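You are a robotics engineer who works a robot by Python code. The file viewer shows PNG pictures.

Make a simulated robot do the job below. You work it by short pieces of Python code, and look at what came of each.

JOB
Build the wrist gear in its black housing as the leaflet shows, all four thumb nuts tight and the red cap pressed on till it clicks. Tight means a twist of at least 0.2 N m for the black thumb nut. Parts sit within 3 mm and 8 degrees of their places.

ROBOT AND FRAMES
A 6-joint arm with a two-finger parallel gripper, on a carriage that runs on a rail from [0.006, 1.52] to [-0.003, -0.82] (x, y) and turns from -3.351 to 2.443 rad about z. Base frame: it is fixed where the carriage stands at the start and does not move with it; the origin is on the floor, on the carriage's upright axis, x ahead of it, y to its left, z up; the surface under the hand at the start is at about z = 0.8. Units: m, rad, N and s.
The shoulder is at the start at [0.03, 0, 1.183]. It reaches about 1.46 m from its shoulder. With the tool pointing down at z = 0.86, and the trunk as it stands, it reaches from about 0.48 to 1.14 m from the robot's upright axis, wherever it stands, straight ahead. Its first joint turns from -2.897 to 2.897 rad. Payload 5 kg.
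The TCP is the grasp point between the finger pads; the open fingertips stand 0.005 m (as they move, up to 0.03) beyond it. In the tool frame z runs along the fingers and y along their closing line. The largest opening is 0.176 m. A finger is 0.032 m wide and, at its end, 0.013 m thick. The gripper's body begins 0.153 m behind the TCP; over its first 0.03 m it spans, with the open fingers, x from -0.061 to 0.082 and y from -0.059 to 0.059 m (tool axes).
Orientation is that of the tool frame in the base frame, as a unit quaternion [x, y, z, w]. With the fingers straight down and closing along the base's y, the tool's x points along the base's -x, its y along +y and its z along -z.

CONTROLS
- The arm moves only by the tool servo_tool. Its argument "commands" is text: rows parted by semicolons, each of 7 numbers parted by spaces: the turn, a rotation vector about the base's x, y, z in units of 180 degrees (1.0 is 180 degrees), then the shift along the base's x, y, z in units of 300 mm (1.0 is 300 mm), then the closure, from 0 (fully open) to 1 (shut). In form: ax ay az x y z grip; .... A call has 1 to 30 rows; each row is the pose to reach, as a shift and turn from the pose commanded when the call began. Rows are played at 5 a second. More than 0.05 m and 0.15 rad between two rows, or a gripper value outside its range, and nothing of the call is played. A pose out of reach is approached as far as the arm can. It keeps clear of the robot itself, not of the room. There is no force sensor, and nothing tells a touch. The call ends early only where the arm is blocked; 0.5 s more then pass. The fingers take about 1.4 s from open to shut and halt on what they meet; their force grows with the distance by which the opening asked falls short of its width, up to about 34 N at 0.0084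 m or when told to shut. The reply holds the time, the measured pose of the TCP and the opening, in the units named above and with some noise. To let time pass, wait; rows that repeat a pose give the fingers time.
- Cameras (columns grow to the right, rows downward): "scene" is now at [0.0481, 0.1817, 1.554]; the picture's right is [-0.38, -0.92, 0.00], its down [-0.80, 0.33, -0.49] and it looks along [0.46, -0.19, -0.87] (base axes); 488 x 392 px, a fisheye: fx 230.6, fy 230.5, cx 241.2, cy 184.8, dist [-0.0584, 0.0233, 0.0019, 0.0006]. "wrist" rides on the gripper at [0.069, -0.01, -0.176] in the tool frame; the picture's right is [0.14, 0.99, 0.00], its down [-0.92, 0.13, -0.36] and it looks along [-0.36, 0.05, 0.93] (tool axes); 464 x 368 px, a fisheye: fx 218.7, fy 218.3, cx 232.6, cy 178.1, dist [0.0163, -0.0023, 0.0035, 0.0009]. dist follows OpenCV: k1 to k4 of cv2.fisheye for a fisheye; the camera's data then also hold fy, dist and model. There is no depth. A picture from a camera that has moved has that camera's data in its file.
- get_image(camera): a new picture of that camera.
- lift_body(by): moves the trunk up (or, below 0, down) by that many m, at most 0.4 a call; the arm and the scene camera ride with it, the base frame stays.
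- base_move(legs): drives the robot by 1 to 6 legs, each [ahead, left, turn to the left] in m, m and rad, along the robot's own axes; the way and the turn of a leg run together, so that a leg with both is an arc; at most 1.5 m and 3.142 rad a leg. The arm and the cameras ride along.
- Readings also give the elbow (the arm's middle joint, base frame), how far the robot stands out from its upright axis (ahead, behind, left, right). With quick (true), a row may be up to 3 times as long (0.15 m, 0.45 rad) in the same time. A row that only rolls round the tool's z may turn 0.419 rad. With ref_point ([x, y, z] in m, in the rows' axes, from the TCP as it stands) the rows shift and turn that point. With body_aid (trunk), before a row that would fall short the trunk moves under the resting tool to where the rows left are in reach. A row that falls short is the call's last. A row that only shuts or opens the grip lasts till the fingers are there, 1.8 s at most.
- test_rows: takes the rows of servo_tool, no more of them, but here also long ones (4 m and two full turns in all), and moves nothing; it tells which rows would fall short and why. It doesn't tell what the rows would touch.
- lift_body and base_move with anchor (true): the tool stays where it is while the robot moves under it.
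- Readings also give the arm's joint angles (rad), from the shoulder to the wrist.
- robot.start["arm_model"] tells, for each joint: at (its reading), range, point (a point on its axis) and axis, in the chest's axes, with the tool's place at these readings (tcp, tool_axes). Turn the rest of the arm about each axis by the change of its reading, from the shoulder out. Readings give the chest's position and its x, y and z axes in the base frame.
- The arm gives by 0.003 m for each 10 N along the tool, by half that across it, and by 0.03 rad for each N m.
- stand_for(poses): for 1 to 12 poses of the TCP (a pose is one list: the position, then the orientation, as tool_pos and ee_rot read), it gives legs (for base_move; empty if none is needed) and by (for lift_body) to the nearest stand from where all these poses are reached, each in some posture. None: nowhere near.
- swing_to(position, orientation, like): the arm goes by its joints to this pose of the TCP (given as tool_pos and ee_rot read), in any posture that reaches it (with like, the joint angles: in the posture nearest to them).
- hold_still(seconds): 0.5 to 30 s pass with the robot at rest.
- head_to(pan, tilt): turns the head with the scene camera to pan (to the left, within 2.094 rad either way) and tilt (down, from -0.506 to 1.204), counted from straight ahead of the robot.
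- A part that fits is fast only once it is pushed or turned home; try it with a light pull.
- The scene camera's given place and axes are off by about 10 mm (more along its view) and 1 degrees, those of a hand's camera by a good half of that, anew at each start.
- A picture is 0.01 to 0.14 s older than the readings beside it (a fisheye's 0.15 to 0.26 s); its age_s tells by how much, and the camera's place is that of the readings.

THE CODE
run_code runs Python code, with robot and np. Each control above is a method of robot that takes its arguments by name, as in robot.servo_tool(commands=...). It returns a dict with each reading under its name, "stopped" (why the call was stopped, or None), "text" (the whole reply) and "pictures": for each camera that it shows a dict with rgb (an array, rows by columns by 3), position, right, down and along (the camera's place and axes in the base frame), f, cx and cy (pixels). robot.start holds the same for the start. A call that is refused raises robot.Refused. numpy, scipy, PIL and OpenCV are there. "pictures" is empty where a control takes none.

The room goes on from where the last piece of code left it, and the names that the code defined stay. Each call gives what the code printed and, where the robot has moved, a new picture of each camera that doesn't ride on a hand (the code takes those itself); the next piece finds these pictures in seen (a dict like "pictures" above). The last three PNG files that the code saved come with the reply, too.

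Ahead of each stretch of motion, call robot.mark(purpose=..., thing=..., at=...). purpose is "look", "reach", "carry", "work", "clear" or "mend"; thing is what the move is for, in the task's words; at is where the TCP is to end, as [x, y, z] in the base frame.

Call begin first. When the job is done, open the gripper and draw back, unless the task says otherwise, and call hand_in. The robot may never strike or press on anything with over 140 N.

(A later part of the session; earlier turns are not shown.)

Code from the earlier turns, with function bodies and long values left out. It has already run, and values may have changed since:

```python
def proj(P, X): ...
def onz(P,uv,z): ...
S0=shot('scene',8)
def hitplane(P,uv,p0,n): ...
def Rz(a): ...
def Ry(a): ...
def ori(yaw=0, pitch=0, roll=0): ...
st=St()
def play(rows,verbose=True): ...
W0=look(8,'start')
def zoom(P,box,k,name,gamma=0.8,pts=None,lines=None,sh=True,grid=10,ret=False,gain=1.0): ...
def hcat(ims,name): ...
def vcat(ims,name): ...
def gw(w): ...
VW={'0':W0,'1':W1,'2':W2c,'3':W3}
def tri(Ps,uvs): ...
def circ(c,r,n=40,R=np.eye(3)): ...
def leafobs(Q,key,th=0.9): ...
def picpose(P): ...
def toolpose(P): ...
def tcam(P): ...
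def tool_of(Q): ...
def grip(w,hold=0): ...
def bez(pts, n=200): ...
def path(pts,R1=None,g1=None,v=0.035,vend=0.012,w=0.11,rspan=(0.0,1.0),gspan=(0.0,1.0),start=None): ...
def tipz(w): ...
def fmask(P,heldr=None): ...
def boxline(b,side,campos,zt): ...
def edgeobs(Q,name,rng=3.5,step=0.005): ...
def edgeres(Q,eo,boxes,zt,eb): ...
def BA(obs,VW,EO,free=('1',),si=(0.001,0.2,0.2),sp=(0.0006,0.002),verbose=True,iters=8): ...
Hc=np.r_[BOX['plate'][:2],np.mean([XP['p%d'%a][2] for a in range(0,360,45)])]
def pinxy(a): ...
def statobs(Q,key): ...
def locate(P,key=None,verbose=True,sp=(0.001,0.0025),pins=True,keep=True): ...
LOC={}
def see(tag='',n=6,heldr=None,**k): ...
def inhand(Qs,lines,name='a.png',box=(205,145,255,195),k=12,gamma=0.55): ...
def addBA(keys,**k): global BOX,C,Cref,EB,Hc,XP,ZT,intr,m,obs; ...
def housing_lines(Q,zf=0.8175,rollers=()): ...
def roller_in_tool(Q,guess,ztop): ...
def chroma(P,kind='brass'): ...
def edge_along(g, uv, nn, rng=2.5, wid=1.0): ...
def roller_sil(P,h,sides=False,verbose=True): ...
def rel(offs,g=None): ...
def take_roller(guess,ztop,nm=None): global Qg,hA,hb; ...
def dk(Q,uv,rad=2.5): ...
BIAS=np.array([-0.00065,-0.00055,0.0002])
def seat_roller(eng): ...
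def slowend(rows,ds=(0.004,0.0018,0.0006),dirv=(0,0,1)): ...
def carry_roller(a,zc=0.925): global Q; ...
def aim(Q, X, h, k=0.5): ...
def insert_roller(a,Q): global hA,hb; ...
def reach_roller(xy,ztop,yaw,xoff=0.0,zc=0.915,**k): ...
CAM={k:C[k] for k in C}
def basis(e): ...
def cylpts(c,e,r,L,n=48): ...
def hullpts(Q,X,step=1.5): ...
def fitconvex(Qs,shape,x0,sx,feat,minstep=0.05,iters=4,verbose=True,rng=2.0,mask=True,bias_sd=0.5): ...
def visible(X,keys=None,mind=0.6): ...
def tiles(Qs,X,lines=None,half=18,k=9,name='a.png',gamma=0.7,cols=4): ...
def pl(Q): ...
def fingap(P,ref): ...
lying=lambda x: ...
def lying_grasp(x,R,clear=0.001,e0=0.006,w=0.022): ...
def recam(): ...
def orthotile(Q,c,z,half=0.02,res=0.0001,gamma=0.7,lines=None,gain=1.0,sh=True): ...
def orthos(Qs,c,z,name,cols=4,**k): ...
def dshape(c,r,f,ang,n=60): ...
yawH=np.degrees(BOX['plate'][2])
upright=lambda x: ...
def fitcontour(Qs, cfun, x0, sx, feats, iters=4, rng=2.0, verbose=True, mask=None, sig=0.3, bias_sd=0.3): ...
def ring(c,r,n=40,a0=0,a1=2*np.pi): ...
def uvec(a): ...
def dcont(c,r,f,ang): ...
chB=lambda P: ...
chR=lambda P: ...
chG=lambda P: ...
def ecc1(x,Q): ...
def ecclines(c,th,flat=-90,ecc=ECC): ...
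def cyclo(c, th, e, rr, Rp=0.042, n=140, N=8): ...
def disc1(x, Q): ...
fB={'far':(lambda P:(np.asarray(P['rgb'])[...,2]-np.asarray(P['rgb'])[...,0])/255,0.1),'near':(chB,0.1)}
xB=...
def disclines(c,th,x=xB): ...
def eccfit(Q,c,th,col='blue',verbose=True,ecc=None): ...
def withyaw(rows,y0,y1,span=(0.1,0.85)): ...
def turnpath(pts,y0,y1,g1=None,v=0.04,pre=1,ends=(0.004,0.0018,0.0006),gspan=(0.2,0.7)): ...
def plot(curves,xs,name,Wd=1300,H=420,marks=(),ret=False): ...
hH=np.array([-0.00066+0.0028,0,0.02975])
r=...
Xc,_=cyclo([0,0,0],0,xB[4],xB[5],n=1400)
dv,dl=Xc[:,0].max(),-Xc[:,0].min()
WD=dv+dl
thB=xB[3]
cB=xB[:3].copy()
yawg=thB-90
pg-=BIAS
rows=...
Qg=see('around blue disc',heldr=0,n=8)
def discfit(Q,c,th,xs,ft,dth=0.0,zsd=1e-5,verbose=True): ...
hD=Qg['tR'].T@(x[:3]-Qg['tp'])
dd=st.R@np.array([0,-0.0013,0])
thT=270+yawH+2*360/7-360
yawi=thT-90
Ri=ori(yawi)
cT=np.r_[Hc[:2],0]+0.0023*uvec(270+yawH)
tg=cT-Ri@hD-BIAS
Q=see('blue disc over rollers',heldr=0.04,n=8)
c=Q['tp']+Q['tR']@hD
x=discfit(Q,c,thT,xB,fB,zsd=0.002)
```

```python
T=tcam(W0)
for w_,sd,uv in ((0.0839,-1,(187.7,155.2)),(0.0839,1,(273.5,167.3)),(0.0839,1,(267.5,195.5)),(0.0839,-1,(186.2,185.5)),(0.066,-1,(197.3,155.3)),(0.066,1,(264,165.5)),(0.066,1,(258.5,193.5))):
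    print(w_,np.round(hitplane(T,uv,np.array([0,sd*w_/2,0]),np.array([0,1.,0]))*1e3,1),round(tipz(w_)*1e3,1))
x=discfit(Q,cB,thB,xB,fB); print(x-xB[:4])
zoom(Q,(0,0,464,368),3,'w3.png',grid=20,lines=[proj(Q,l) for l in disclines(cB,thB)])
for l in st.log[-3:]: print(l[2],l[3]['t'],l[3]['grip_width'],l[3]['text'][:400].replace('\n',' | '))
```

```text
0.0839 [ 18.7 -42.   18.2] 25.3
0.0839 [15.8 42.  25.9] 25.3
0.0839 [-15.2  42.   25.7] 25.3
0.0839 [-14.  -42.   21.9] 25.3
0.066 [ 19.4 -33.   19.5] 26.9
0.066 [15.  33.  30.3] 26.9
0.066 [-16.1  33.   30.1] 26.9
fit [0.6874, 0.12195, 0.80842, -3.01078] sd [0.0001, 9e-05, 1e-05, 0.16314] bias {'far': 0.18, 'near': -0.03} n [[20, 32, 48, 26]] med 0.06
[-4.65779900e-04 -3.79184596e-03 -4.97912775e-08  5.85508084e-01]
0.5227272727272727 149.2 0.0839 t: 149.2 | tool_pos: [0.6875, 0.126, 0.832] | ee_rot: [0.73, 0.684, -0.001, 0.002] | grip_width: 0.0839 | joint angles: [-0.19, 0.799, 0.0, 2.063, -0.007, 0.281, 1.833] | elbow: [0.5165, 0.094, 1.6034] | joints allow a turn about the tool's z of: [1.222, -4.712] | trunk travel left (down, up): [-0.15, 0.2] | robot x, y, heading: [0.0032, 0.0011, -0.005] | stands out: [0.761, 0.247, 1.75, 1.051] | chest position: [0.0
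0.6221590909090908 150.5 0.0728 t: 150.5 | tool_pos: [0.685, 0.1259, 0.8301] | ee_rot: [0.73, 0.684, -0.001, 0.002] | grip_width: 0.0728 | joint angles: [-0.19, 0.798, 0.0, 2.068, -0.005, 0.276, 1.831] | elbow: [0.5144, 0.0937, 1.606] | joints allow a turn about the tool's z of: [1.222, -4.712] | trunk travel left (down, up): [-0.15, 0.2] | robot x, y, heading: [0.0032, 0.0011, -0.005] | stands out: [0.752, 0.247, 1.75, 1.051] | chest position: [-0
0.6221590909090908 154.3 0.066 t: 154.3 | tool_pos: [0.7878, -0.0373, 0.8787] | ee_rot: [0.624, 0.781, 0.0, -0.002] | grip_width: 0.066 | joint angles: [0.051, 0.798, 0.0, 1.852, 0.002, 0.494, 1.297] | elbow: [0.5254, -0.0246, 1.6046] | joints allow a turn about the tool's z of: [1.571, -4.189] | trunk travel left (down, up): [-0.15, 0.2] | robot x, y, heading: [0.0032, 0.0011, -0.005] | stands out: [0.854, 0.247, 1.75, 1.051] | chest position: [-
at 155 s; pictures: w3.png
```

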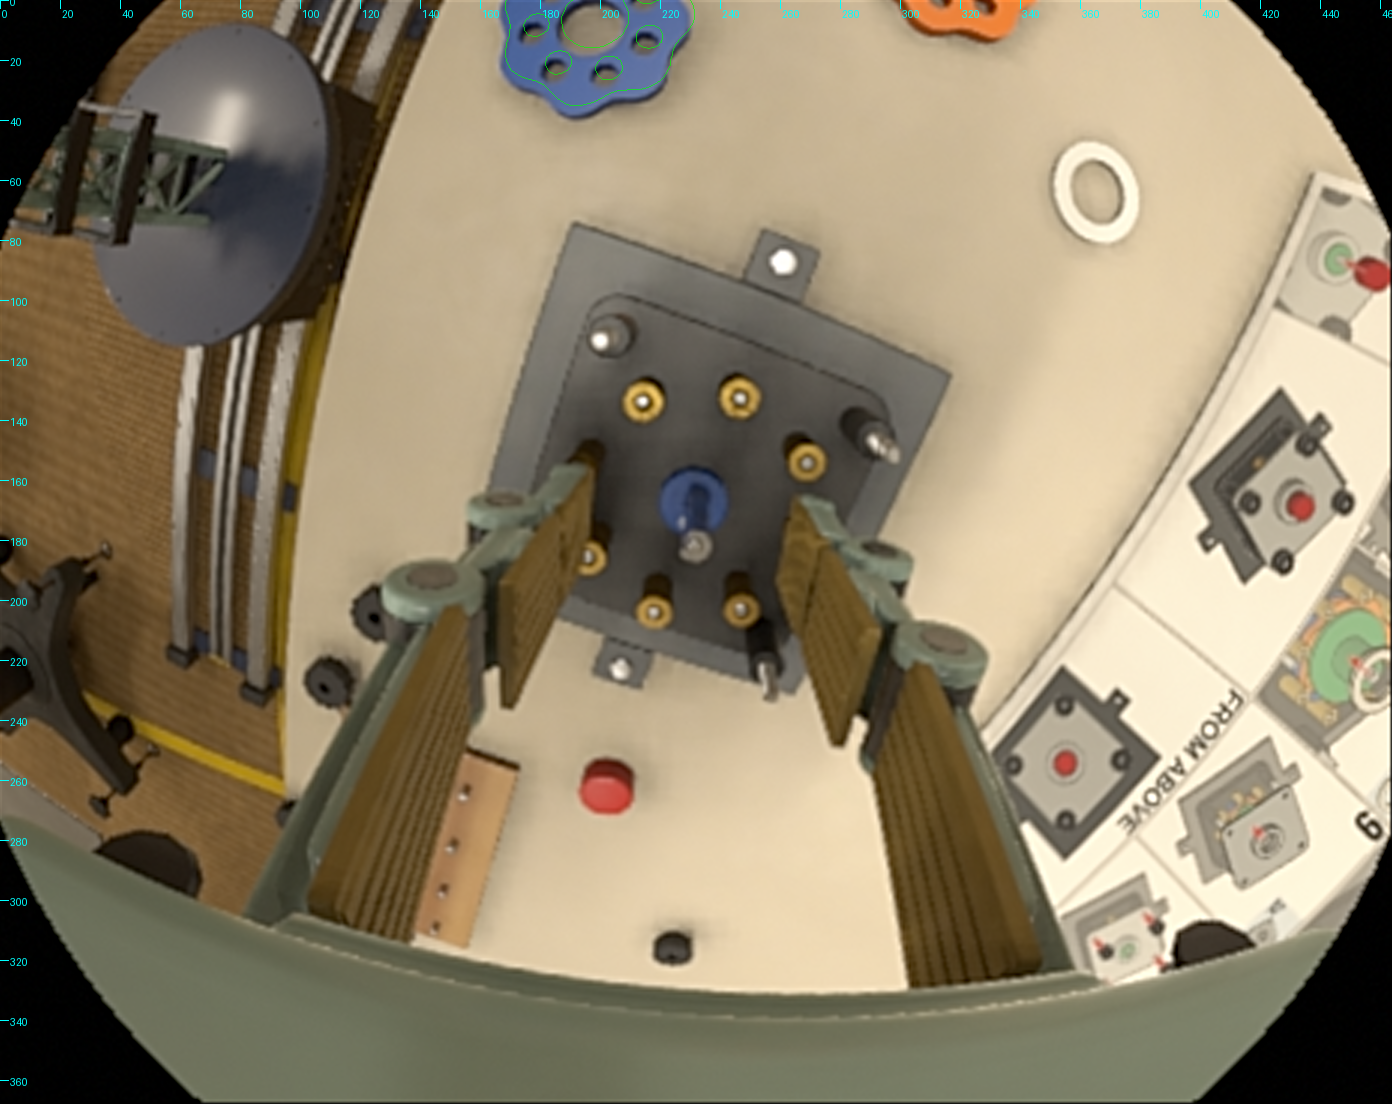

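```python
T=tcam(W0); ims=[]
def pivots(P):
    w_=P['meas'][2]; out=[]; L=[]
    a=np.asarray(P['rgb'],np.float32); g=(a[...,0]-a[...,1])/(a[...,0]+a[...,1]+10)
    for s in(-1,1):
        for (x,y,z,r) in((0.0169,0.0192,-0.0934,0.0058),(0.0172,0.0177,-0.044,0.0052)):
            c=np.array([x,s*(w_/2+y),tipz(w_)+z]); uv=proj(T,c)
            for it in range(5):
                yy,xx=np.mgrid[-8:9,-14:15]; U=xx+int(round(uv[0])); V=yy+int(round(uv[1])); mk=((U-uv[0])/13)**2+((V-uv[1])/(7.5 if z<-.05 else 4.5))**2<1
                gg=g[V,U]; lo=np.percentile(gg[mk],15); hi=np.percentile(gg[mk],90); ww=np.clip((gg-lo)/(hi-lo)-0.45,0,0.3)*mk; uv=np.array([(ww*U).sum(),(ww*V).sum()])/ww.sum()
            X=hitplane(T,uv,c,np.array([1.,0,0])); out.append((X-c)[1:]*1e3)
    return np.round(np.array(out).ravel(),1)
for k in ['1','v49','v50','v45','3','v48','4','v35','5','v29','v26']:
    P=VW[k] if k in VW else LOC[k][0]; print(k,P['meas'][2],pivots(P))
```

```text
1 0.1759 [-10.6   5.4  -2.2   1.7  17.6   6.7  18.7   9.8]
v49 0.0839 [ -3.2   9.5 -13.8  15.5   0.8   1.1   1.4   3.9]
v50 0.066 [ -3.4   6.6 -10.8   2.5   6.5   6.5  19.4  14.7]
v45 0.0364 [-2.3  3.7 -5.1 14.9 11.5  2.4 13.8 13.8]
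3 0.0351 [-0.8  1.3 -4.8 14.6  9.   6.7 15.3 17.6]
v48 0.0247 [ 0.8 -1.3 -3.6  7.5  3.   0.6  4.6 13.7]
4 0.024 [-1.2  1.2 -4.7 14.3  6.2  7.4 13.9 15.1]
v35 0.0229 [-0.9  0.8 -8.  16.6  6.7  7.6 24.3 13.7]
5 0.0115 [ 0.3 -1.5 -1.4  5.9  0.7 -0.2  2.3  4.3]
v29 0.0122 [-0.3 -0.5 -5.9 11.1  5.6  5.1  8.5 16.4]
v26 0.0119 [ 0.6 -1.7  0.2  8.5  0.2 -1.3  6.5  5.3]
at 155 s; pictures: none, as the robot has not moved
```

```python
def fingerlines(w_):
    L=[]; tz=tipz(w_)
    for s in(-1,1):
        for (x,y,z,r) in((0.0169,0.0192,-0.0934,0.0055),(0.0172,0.0177,-0.044,0.005)):
            L.append(circ([x,s*(w_/2+y),tz+z],r,30,Ry(90)))
        L.append(np.array([[.016,s*w_/2,tz-.04],[.016,s*w_/2,tz],[-.016,s*w_/2,tz],[-.016,s*w_/2,tz-.04]]))
        L.append(np.array([[.016,s*w_/2,tz],[.016,s*(w_/2+.013),tz]]))
    return [proj(T,l) for l in L]
a=[zoom(LOC[k][0],(110,145,345,230),6,'',0.7,ret=True,lines=fingerlines(LOC[k][0]['meas'][2])) for k in('v49','v50')]
vcat(a,'a.png')
a=[zoom(LOC[k][0],(145,145,315,230),8,'',0.7,ret=True,lines=fingerlines(LOC[k][0]['meas'][2])) for k in('v45','v36')]
vcat(a,'b.png')
```

```text
at 155 s; pictures: a.png, b.png
```

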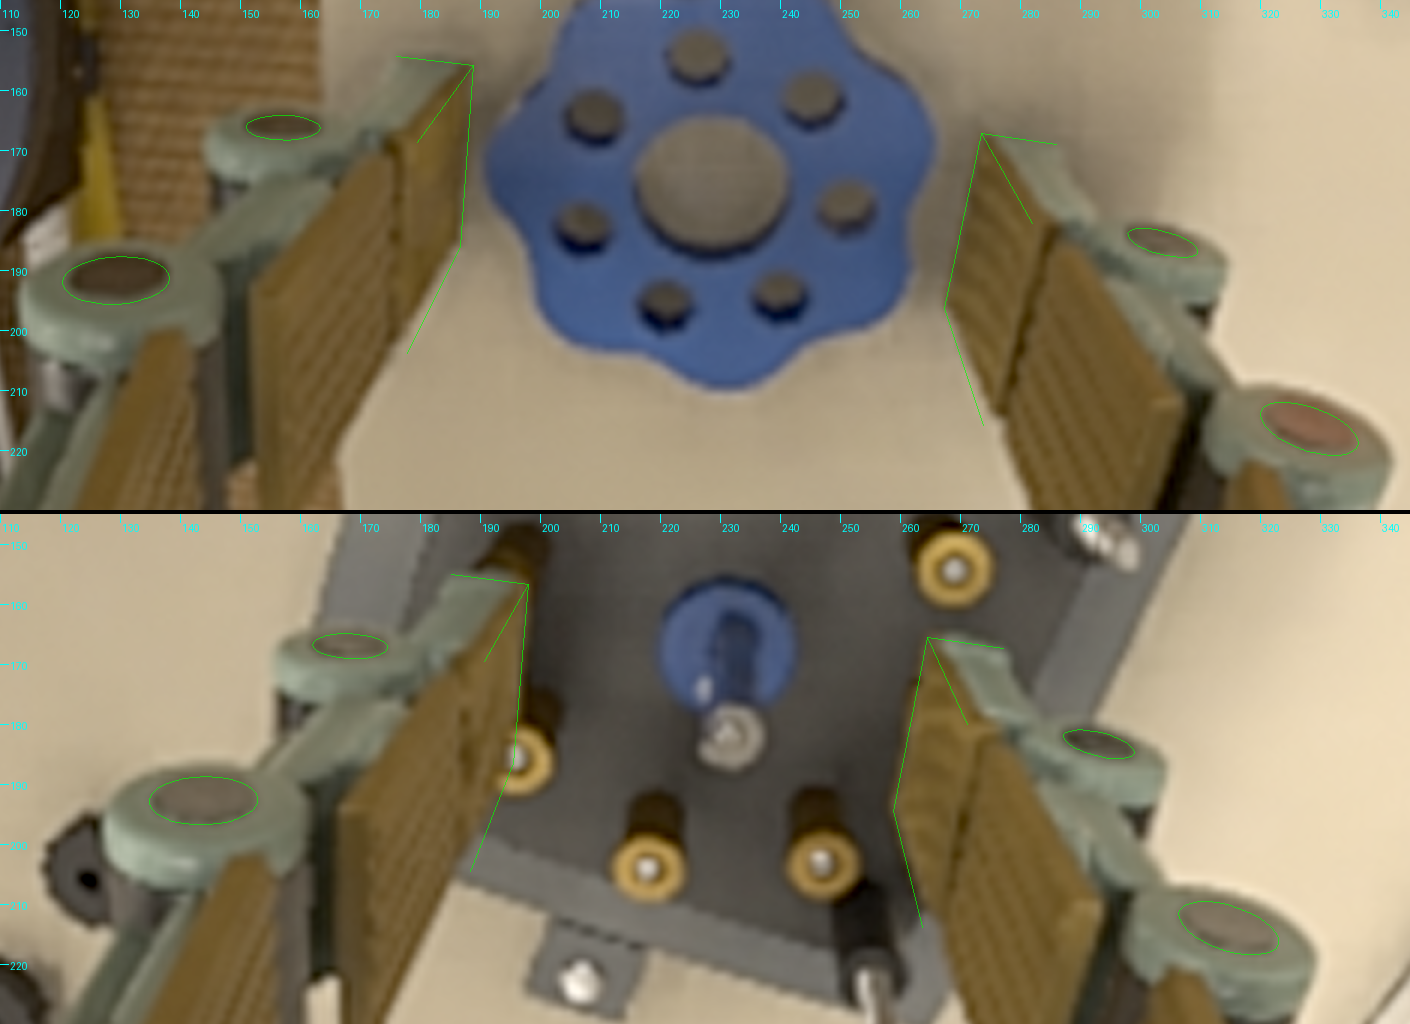

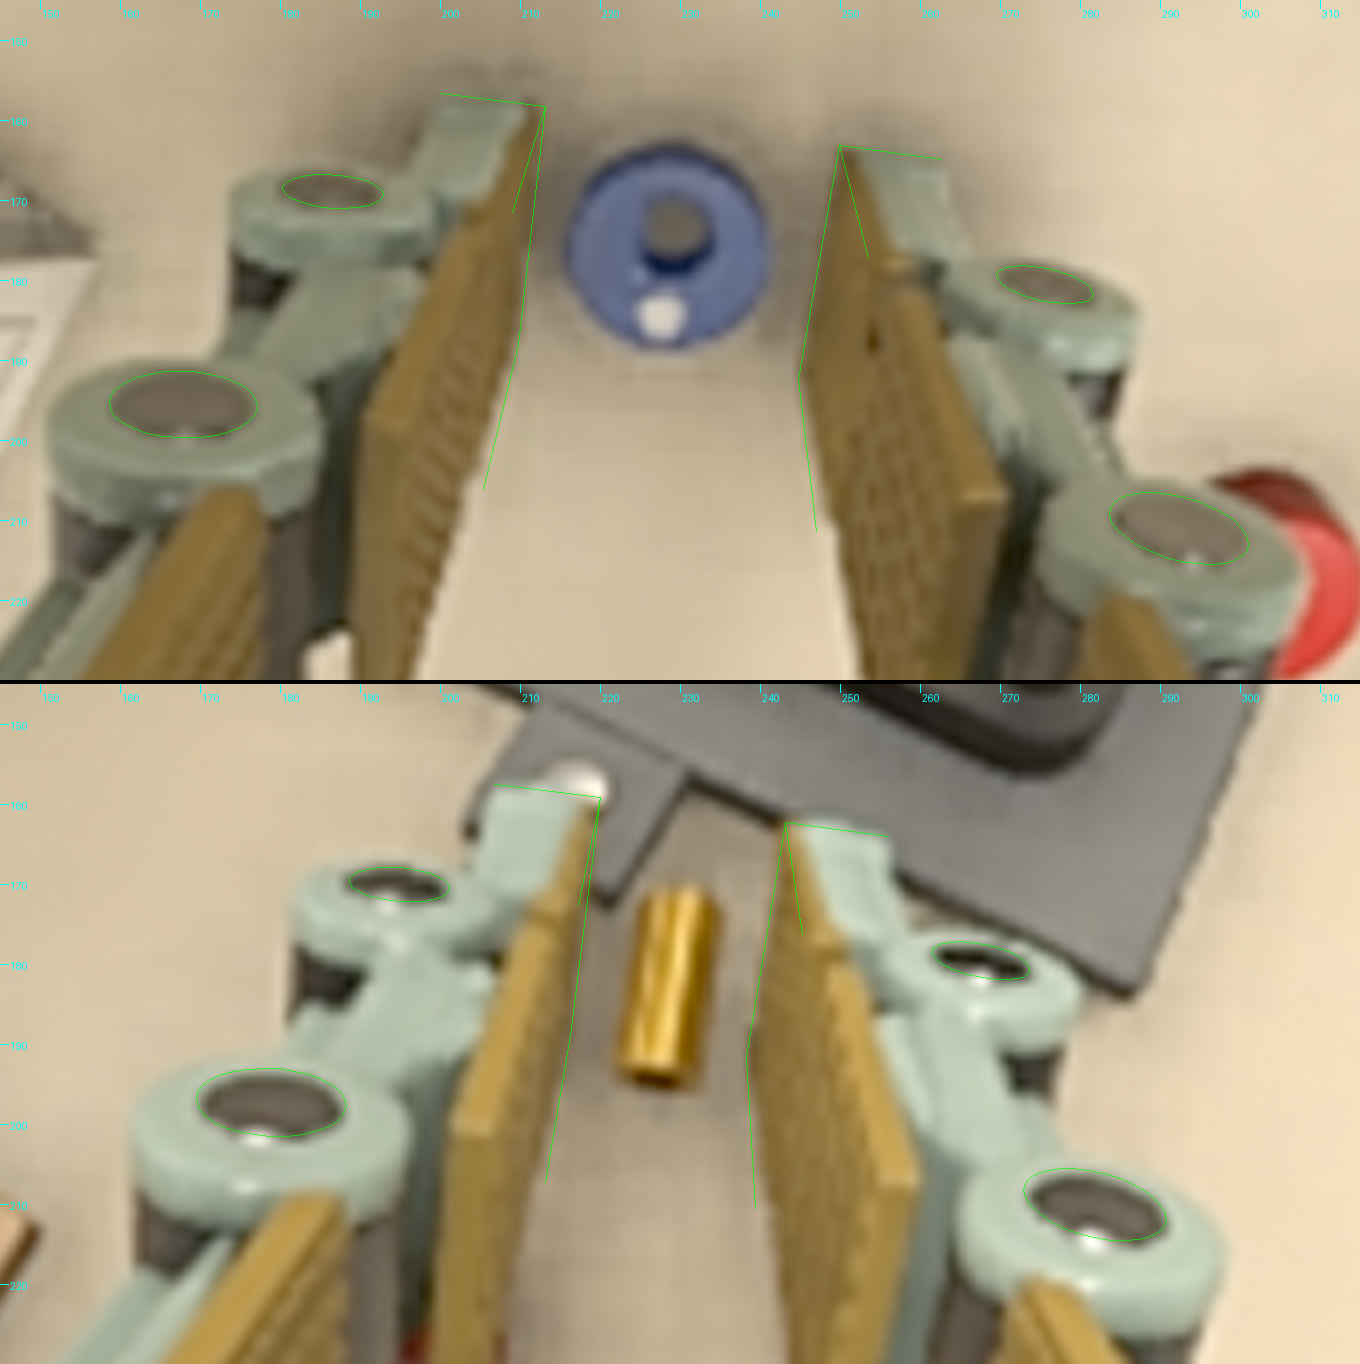

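```python
x=discfit(Q,np.r_[x[:2],cB[2]],x[3],xB,fB); cB=x[:3].copy(); thB=x[3]; yawg=thB-90
pg=cB+uvec(thB)*(dv-dl)/2; pg[2]=cB[2]-0.006+tipz(WD); pg-=np.array([0.0004,-0.0008,0.0002])
robot.mark(purpose='mend',thing='blue disc',at=list(pg))
play(turnpath([[st.p[0],st.p[1],0.918],[pg[0],pg[1],0.91],pg],yawi,yawg,gw(0.084),pre=2,gspan=(0.3,0.7),v=0.035,ends=(0.005,0.002,0.0005)))
Qg=see('around blue disc',heldr=0,n=8)
x=discfit(Qg,cB,thB,xB,fB,zsd=0.002); hD=Qg['tR'].T@(x[:3]-Qg['tp']); print('in tool',hD*1e3,'angle in tool',x[3]-thB)
if abs(hD[1]-0.0012)<0.002:
    grip(0.066,1); Qc=see('blue disc gripped',heldr=0.04,n=8)
    x=discfit(Qc,cB,thB,xB,fB,zsd=0.002); hD=Qc['tR'].T@(x[:3]-Qc['tp']); print('in tool',hD*1e3,'angle',x[3]-thB, 'w',st.last['grip_width'])
    rel([[0,0,.002],[0,0,.005],[0,0,.008]]); Ql=see('blue disc lifted',heldr=0.04,n=8)
    x=discfit(Ql,Ql['tp']+Ql['tR']@hD,thB,xB,fB,zsd=0.004); hD2=Ql['tR'].T@(x[:3]-Ql['tp']); print('in tool',hD2*1e3,'angle',x[3]-thB,'w',st.last['grip_width'])
    hcat([zoom(q,(165,125,295,235),6,'',0.7,ret=True) for q in (Qc,Ql)],'a.png')
```

```text
fit [0.6874, 0.12194, 0.80842, -3.00705] sd [0.0001, 9e-05, 1e-05, 0.16299] bias {'far': 0.19, 'near': -0.04} n [[20, 32, 48, 26]] med 0.06
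t 157.9 pos [0.6851, 0.1226, 0.8277] err mm [-0.7 -0.2 -1. ] rot err [-0.08  0.08  0.09] w 0.0841 stopped None
loc v51 true-cmd [-0.41 -0.51 -0.52] [0.03 0.02 0.08] true-read [ 0.37 -0.21  0.24] sd [0.21 0.36 0.53] edges 45 0.07 pts 1 0.04
fit [0.68721, 0.12195, 0.80816, -2.86753] sd [3e-05, 9e-05, 0.00024, 0.10546] bias {'far': 0.17, 'near': -0.09} n [[86, 9, 69, 51]] med 0.1
in tool [-0.26141865  1.85829544 19.97272466] angle in tool 0.13952116597252306
t 159.9 pos [0.685, 0.123, 0.8299] err mm [-0.8  0.2  1.2] rot err [-0.16  0.    0.09] w 0.0726 stopped None
loc v52 true-cmd [-0.4  -0.47  0.06] [ 0.04 -0.03  0.07] true-read [ 0.38 -0.67 -1.18] sd [0.2  0.37 0.52] edges 43 0.07 pts 2 0.02
fit [0.6864, 0.12194, 0.80815, -2.86339] sd [4e-05, 0.00011, 0.00025, 0.1085] bias {'far': 0.08, 'near': -0.05} n [[57, 7, 69, 51]] med 0.07
in tool [-0.35170542  1.0291726  20.56199912] angle 0.14365947986543404 w 0.0726
t 161.3 pos [0.6841, 0.1232, 0.837] err mm [-1.7  0.4  0.3] rot err [-0.16  0.    0.09] w 0.0726 stopped None
loc v53 true-cmd [-0.39 -0.6  -0.09] [ 0.   -0.03  0.09] true-read [ 1.19 -1.09 -0.24] sd [0.21 0.35 0.5 ] edges 43 0.08 pts 4 0.05
fit [0.68641, 0.12174, 0.81582, -2.87474] sd [4e-05, 0.00011, 0.00025, 0.1089] bias {'far': 0.11, 'near': -0.02} n [[57, 7, 69, 51]] med 0.07
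in tool [-0.41929393  1.02934336 20.7420931 ] angle 0.13231487145902188 w 0.0726
at 162 s; pictures: scene, a.png
```

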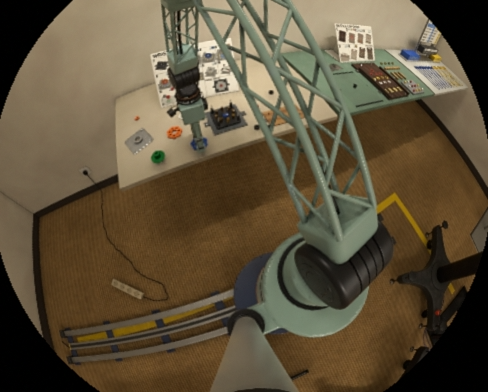

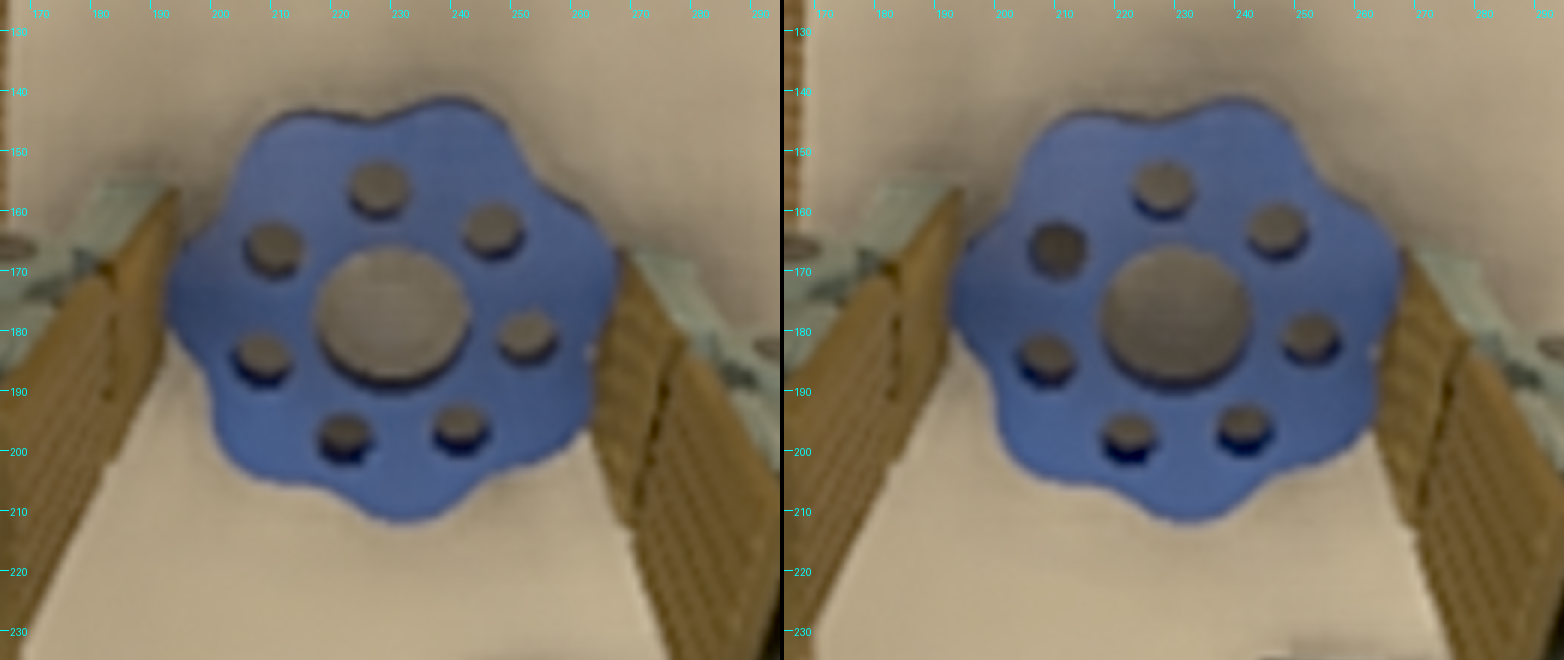

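```python
hD=hD2.copy(); yawi=thT-90-0.13; Ri=ori(yawi)
tg=cT-Ri@hD-np.array([-0.0004,-0.0009,0.0005]); print(tg,yawi)
robot.mark(purpose='carry',thing='blue disc',at=list(tg-[0,0,0.005]))
play(turnpath([[st.p[0],st.p[1],0.922],[tg[0],tg[1],0.922],tg],yawg,yawi,pre=3,v=0.028))
Q=see('blue disc over rollers',heldr=0.04,n=8)
c=Q['tp']+Q['tR']@hD; x=discfit(Q,c,thT,xB,fB,zsd=0.002); hD2=Q['tR'].T@(x[:3]-Q['tp']); print('in tool',hD2*1e3,'to target',(cT-x[:3])*1e3,'angle',x[3]-thT)
zoom(Q,(150,110,310,250),8,'a.png',0.6,lines=[proj(Q,l) for l in disclines(x[:3],x[3])+[circ(pinxy(a)+[0,0,0.002],0.006) for a in range(0,360,45)]])
def rollertops(x,Q):
    out=[]
    for i in range(8):
        X,N=ring(np.r_[pinxy(45*i)[:2]+x[2+2*i:4+2*i],x[0]],x[1],24); s=(N*(Q['position']-X)).sum(1)/np.linalg.norm(Q['position']-X,axis=1); out.append(('top',X,N,None))
    return out
xr_=fitcontour([locate(LOC[k][0],key=k,verbose=False,keep=False) for k in('v46','v47','v48','v50')],rollertops,[0.8445,0.006]+[0]*16,[.002,.001]+[.0004]*16,{'top':(chR,0.15)},mask=fmask)
```

```text
[ 0.78722101 -0.03516778  0.87574209] -77.56826989727347
t 165.5 pos [0.7875, -0.0359, 0.8749] err mm [ 0.3 -0.7 -0.8] rot err [ 0.23  0.11 -0.09] w 0.0726 stopped None
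loc v54 true-cmd [-0.22 -0.33  0.24] [0.13 0.03 0.03] true-read [-0.5   0.2   0.98] sd [0.14 0.12 0.19] edges 76 0.07 pts 16 0.05
fit [0.78803, -0.03556, 0.85584, 12.38689] sd [5e-05, 0.00012, 0.00027, 0.11235] bias {'far': 0.23, 'near': 0.14} n [[57, 7, 66, 48]] med 0.11
in tool [-0.33341231  0.98693519 20.14219574] to target [-0.10987064 -0.69171251 -0.33707487] angle -0.1748421660173527
fit [0.84285, 0.00577, 0.00033, -0.00032, -0.00031, 7e-05, -0.0001, -0.00026, 0.00038, -0.00047, 0.0003, -0.00017, 0.0, 0.0, 0.00019, -8e-05, 0.0, 0.0] sd [0.00038, 0.00015, 0.00014, 0.00015, 9e-05, 9e-05, 5e-05, 7e-05, 7e-05, 9e-05, 0.00012, 0.00015, 0.0004, 0.0004, 7e-05, 0.00022, 0.0004, 0.0004] bias {'top': 0.49} n [[11, 24, 24, 24, 14, 0, 11, 0], [10, 18, 24, 24, 10, 0, 14, 0], [0, 24, 24, 19, 0, 0, 24, 0], [0, 13, 11, 8, 0, 0, 0, 0]] med 0.09
at 166 s; pictures: scene, a.png
```

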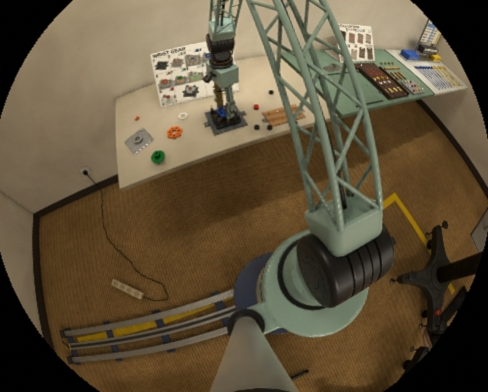

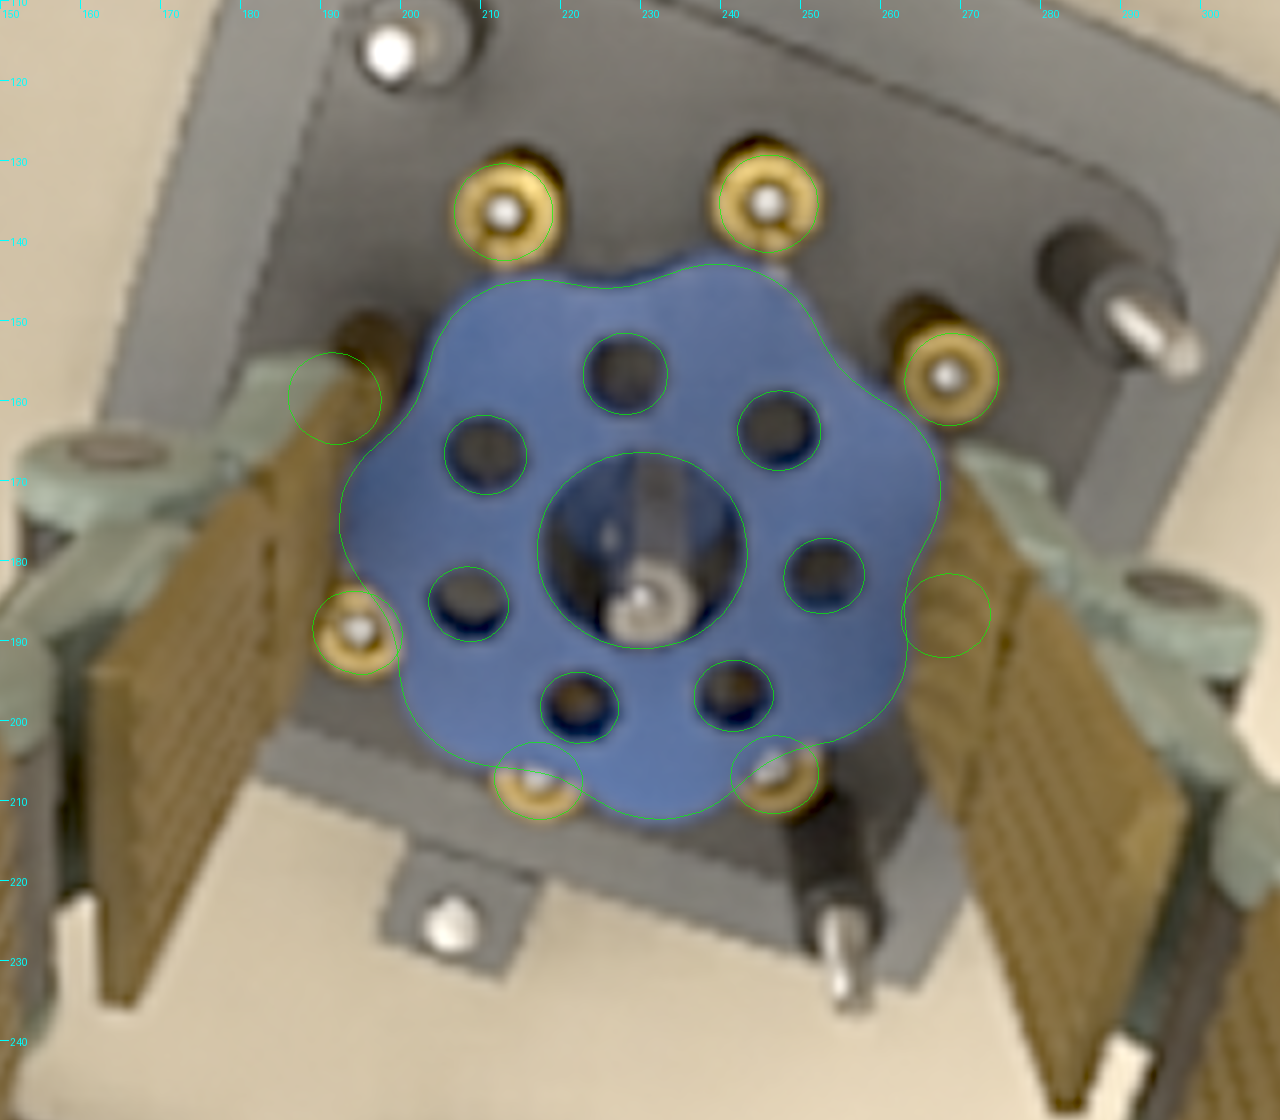

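```python
hD=0.5*(hD+hD2); cT[:2]=Hc[:2]+0.0024*uvec(270+yawH)[:2]
d=cT-(Q['tp']+Q['tR']@hD); dz=0.8442-(Q['tp'][2]-tipz(0.0726)); print(d*1e3,dz)
play([(st.p+[d[0]*0.8,d[1]*0.8,dz*f],Rz(0.15)@st.R,st.g) for f in (0.25,0.5,0.8,1)])
Q=see('blue disc in ring',heldr=0.04,n=8)
c=Q['tp']+Q['tR']@hD; x=discfit(Q,c,thT,xB,fB,zsd=0.0003); print('in tool',Q['tR'].T@(x[:3]-Q['tp'])*1e3,'to target',(cT-x[:3])*1e3,'angle',x[3]-thT,'tip z',Q['tp'][2]-tipz(0.0726))
zoom(Q,(150,110,310,250),8,'a.png',0.6)
```

```text
[-0.14021617 -0.75502433 -0.03702989] -0.005396376385759072
t 167.0 pos [0.7867, -0.0358, 0.8729] err mm [-0.4 -0.   2.6] rot err [ 0.16  0.02 -0.24] w 0.0726 stopped None
loc v55 true-cmd [-0.4  -0.34  2.65] [ 0.15  0.01 -0.14] true-read [ 0.01 -0.31  0.1 ] sd [0.13 0.12 0.18] edges 75 0.05 pts 16 0.04
fit [0.78774, -0.03621, 0.8527, 12.3598] sd [5e-05, 0.00011, 0.0002, 0.11141] bias {'far': 0.27, 'near': 0.13} n [[57, 7, 65, 46]] med 0.11
in tool [-0.36488526  0.97984726 20.29887675] to target [ 0.17463376 -0.14848655  2.80165157] angle -0.20192768270498185 tip z 0.8466141711269759
at 168 s; pictures: scene, a.png
```

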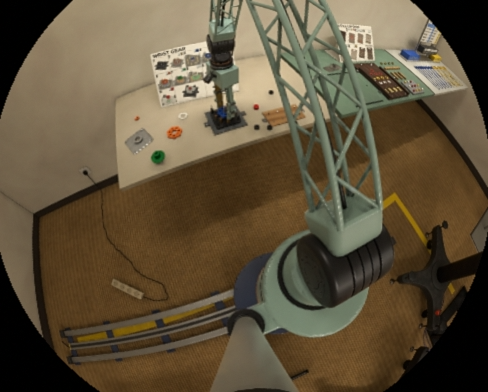

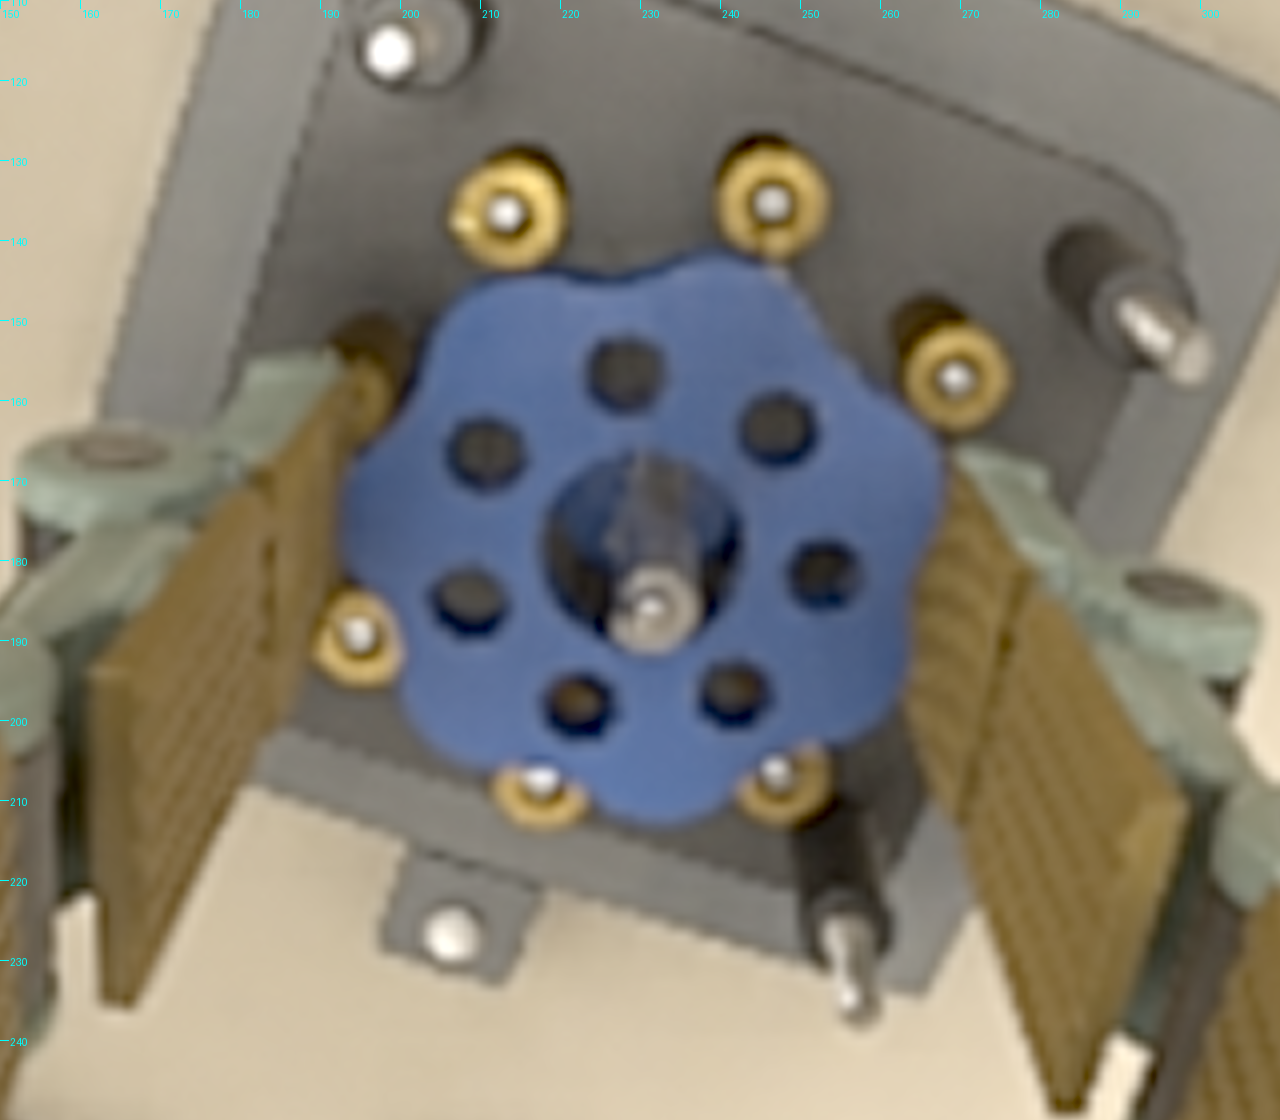

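```python
rel([[0,0,0.0019],[0,0,0.0019]])
robot.mark(purpose='clear',thing='blue disc',at=[st.p[0],st.p[1],0.92])
grip(0.080,1)
Q=see('blue disc released',heldr=0,n=10)
for z0 in (0.8285,0.8365):
    x=discfit(Q,np.r_[cT[:2],z0],thT,xB,fB,zsd=0.004); print('to target',(cT-x[:3])[:2]*1e3,'z',x[2],'angle',x[3]-thT)
zoom(Q,(160,110,300,230),9,'a.png',0.6,lines=[proj(Q,l) for l in disclines(np.r_[cT[:2],0.8285],thT)])
```

```text
t 168.0 pos [0.7867, -0.0358, 0.8729] err mm [-0.4 -0.   0.7] rot err [ 0.07  0.09 -0.24] w 0.0726 stopped None
t 169.0 pos [0.7857, -0.0359, 0.8734] err mm [-1.4 -0.1  1.2] rot err [ 0.16  0.02 -0.24] w 0.0798 stopped None
loc v56 true-cmd [-0.36 -0.31  0.13] [ 0.14 -0.   -0.14] true-read [ 1.05 -0.19 -1.03] sd [0.13 0.11 0.18] edges 84 0.07 pts 13 0.06
fit [0.78777, -0.03555, 0.82934, 12.58957] sd [6e-05, 0.00011, 0.00034, 0.12101] bias {'far': 0.44, 'near': 0.01} n [[82, 0, 48, 33]] med 0.09
to target [ 0.14610081 -0.80520959] z 0.829339892761457 angle 0.027842055255771214
fit [0.78776, -0.03553, 0.82942, 12.58932] sd [6e-05, 0.00011, 0.00034, 0.12112] bias {'far': 0.43, 'near': 0.01} n [[82, 0, 48, 33]] med 0.09
to target [ 0.15231146 -0.82265633] z 0.8294208318267776 angle 0.02758573635619932
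at 170 s; pictures: scene, a.png
```

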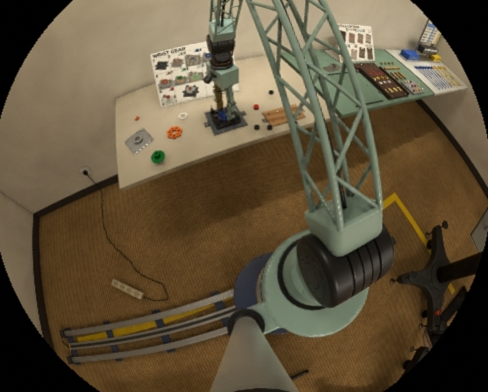

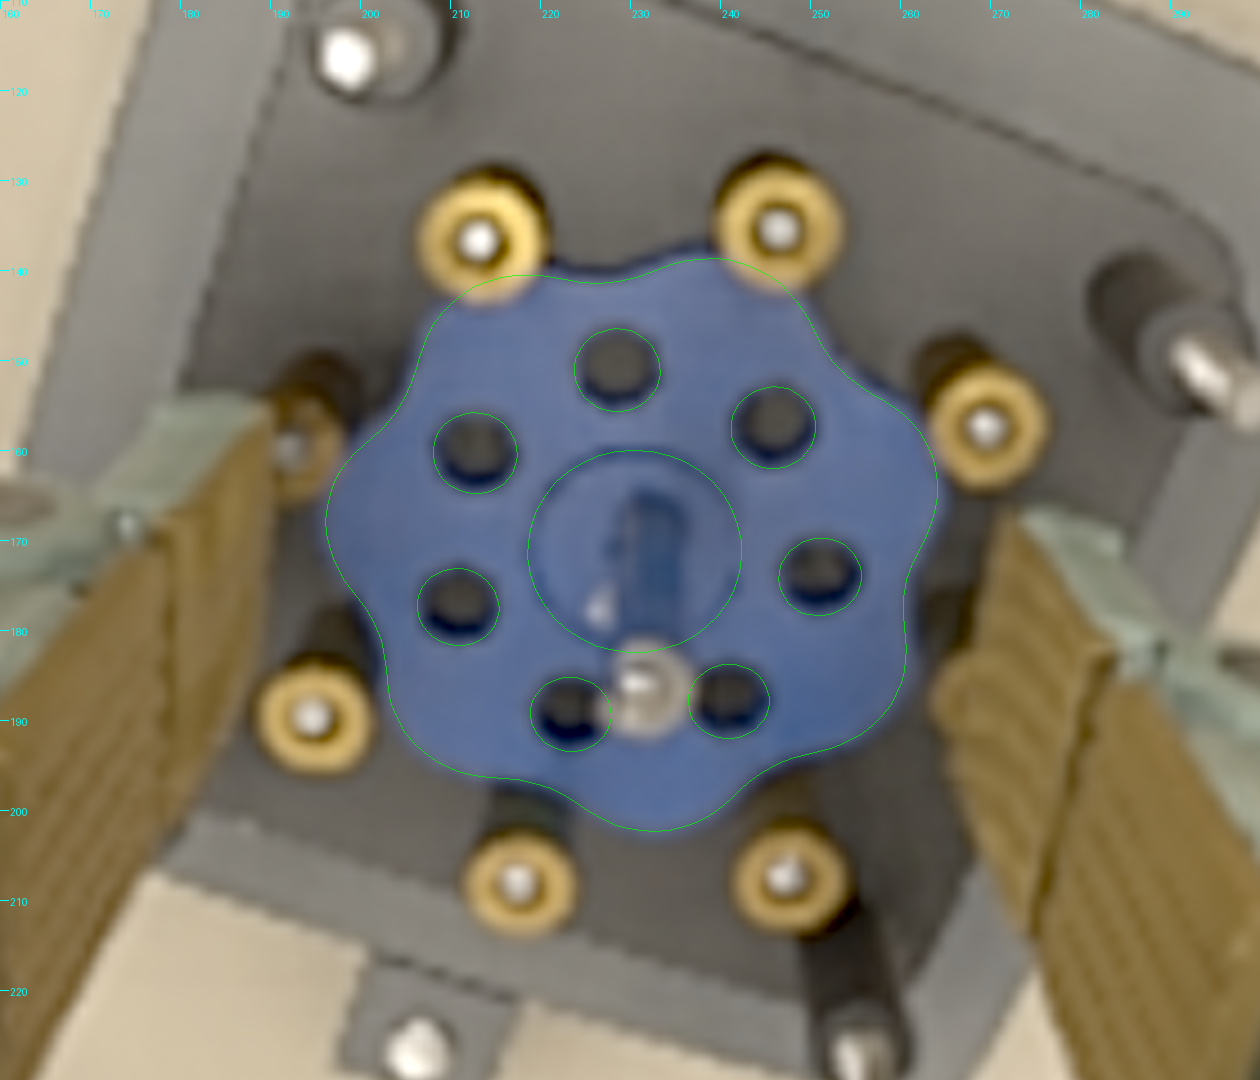

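```python
def recam_new():
    for k in LOC:
        if k not in CAM: CAM[k]=locate(LOC[k][0],key=k,verbose=False,keep=False,pins=False)
recam_new()
def tipx(w): return tipz(w)+0.002
E2=tri([CAM['v35'],CAM['2'],CAM['v42']],[(385,57.3),(458.5,71.5),(148,213)]); print(E2)
ks=[k for k in CAM if 4<proj(CAM[k],E2)[0]<460 and 4<proj(CAM[k],E2)[1]<330 and fmask(CAM[k])[tuple(proj(CAM[k],E2).astype(int)[::-1])]]; print(ks)
ks=list(dict.fromkeys(['2','v35','v36','v42']+ks))[:12]
orthos([CAM[k] for k in ks]+[S0],E2,0.8083,'a.png',half=0.03,res=0.0002,cols=5)
cO=onz(CAM['3'],np.array([349.,200.5]),0.8083); print(cO,visible(cO,mind=0.55))
```

```text
[1.01539652 0.38785653 0.80204394]
['v26', 'v27', 'v29', 'v30', 'v35', 'v31', 'v32', 'v33', 'v34', 'v36']
[0.80699007 0.20644119 0.8083    ] [('1', 0.44), ('3', 0.36), ('4', 0.3), ('v12', 0.41), ('v14', 0.32), ('v15', 0.32), ('v17', 0.34), ('v18', 0.34), ('v26', 0.38), ('v27', 0.37), ('v29', 0.36), ('v30', 0.35), ('v31', 0.35), ('v32', 0.35), ('v33', 0.35), ('v34', 0.35), ('v49', 0.23), ('v51', 0.23), ('v52', 0.23), ('v53', 0.24)]
at 170 s; pictures: a.png
```

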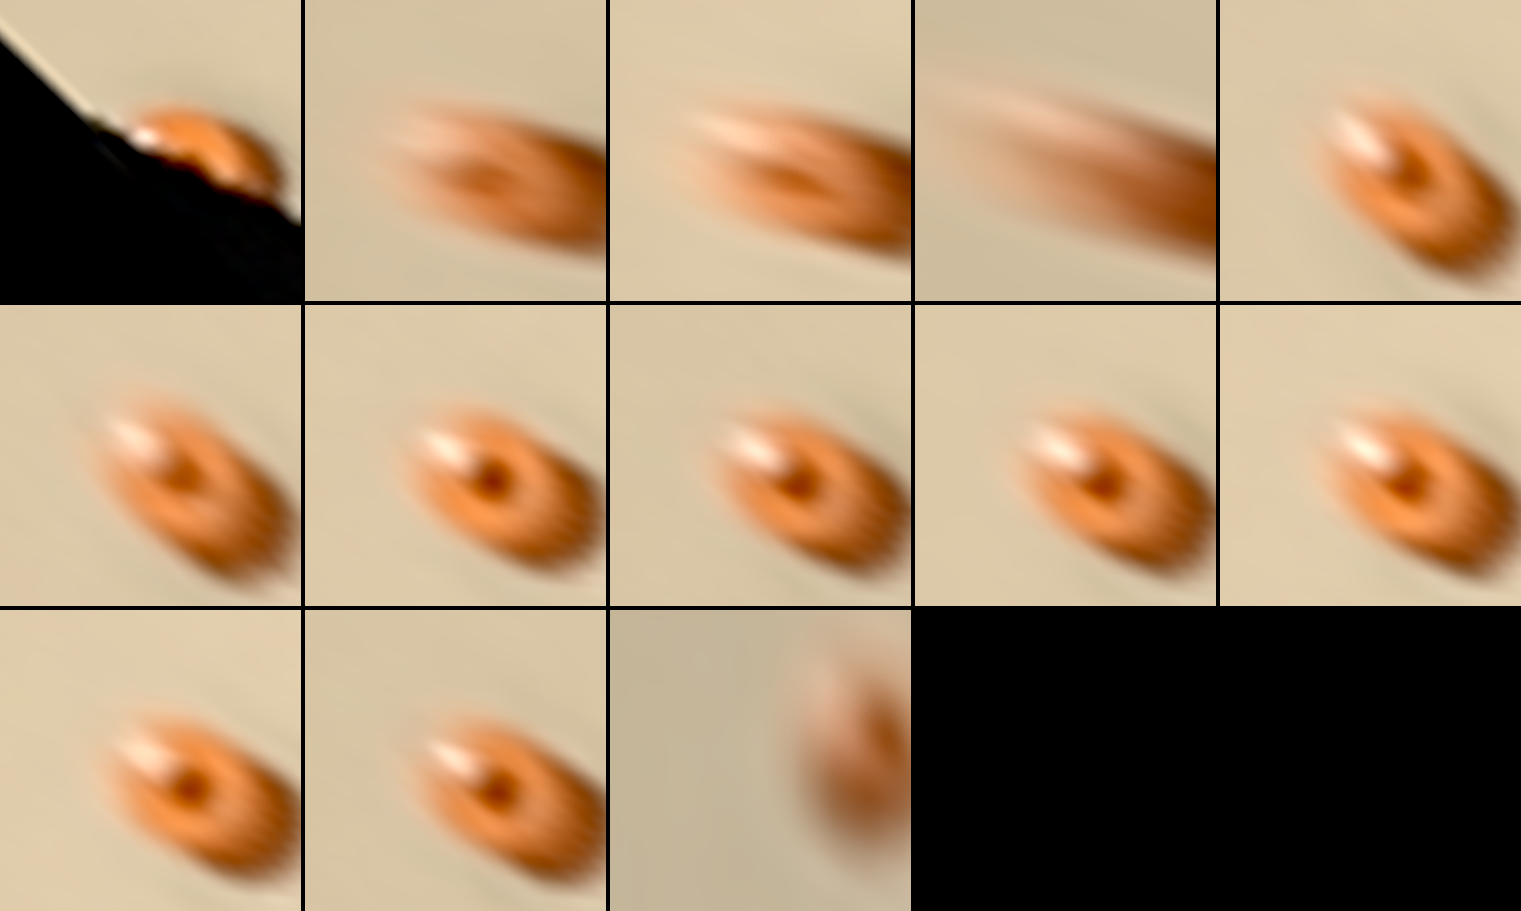

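```python
cE2=np.array([1.0115,0.3835,0.8083])
robot.mark(purpose='reach',thing='orange eccentric',at=[cE2[0],cE2[1],0.831])
y0=np.degrees(np.arctan2(st.R[1,1],st.R[0,1]))-90; print(y0)
def yawof(R): return (np.degrees(np.arctan2(R[1,1],R[0,1]))-90+180)%360-180
rows=turnpath([[st.p[0],st.p[1],0.925],[cE2[0],cE2[1],0.905],[cE2[0],cE2[1],0.855]],y0,-38,gw(0.038),pre=3,gspan=(0.3,0.75),v=0.04,ends=(0.003,))
print(len(rows),np.round([r_[0] for r_ in rows[:6]],3)); play(rows)
Q=see('above orange ecc',heldr=0,n=12); k_=list(LOC)[-1]; CAM[k_]=Q
zoom(Q,(0,0,464,368),3,'w3.png',grid=20,pts=[o[2] for o in LOC[k_][1]+LOC[k_][2]])
orthos([Q],cE2,0.8083,'a.png',half=0.02,res=0.00006)
```

```text
-77.41826989727346
19 [[ 0.787 -0.036  0.892]
 [ 0.788 -0.033  0.915]
 [ 0.8   -0.012  0.924]
 [ 0.814  0.014  0.923]
 [ 0.829  0.043  0.921]
 [ 0.846  0.074  0.92 ]]
t 173.7 pos [1.0119, 0.3851, 0.8549] err mm [ 0.4  1.6 -0.1] rot err [0.   0.   0.08] w 0.0384 stopped None
loc v57 true-cmd [ 0.27 -0.01  1.13] [ 0.04 -0.07  0.1 ] true-read [ 0.07 -1.41  0.93] sd [0.72 0.92 0.77] edges 26 0.04 pts 0
at 174 s; pictures: scene, w3.png, a.png
```

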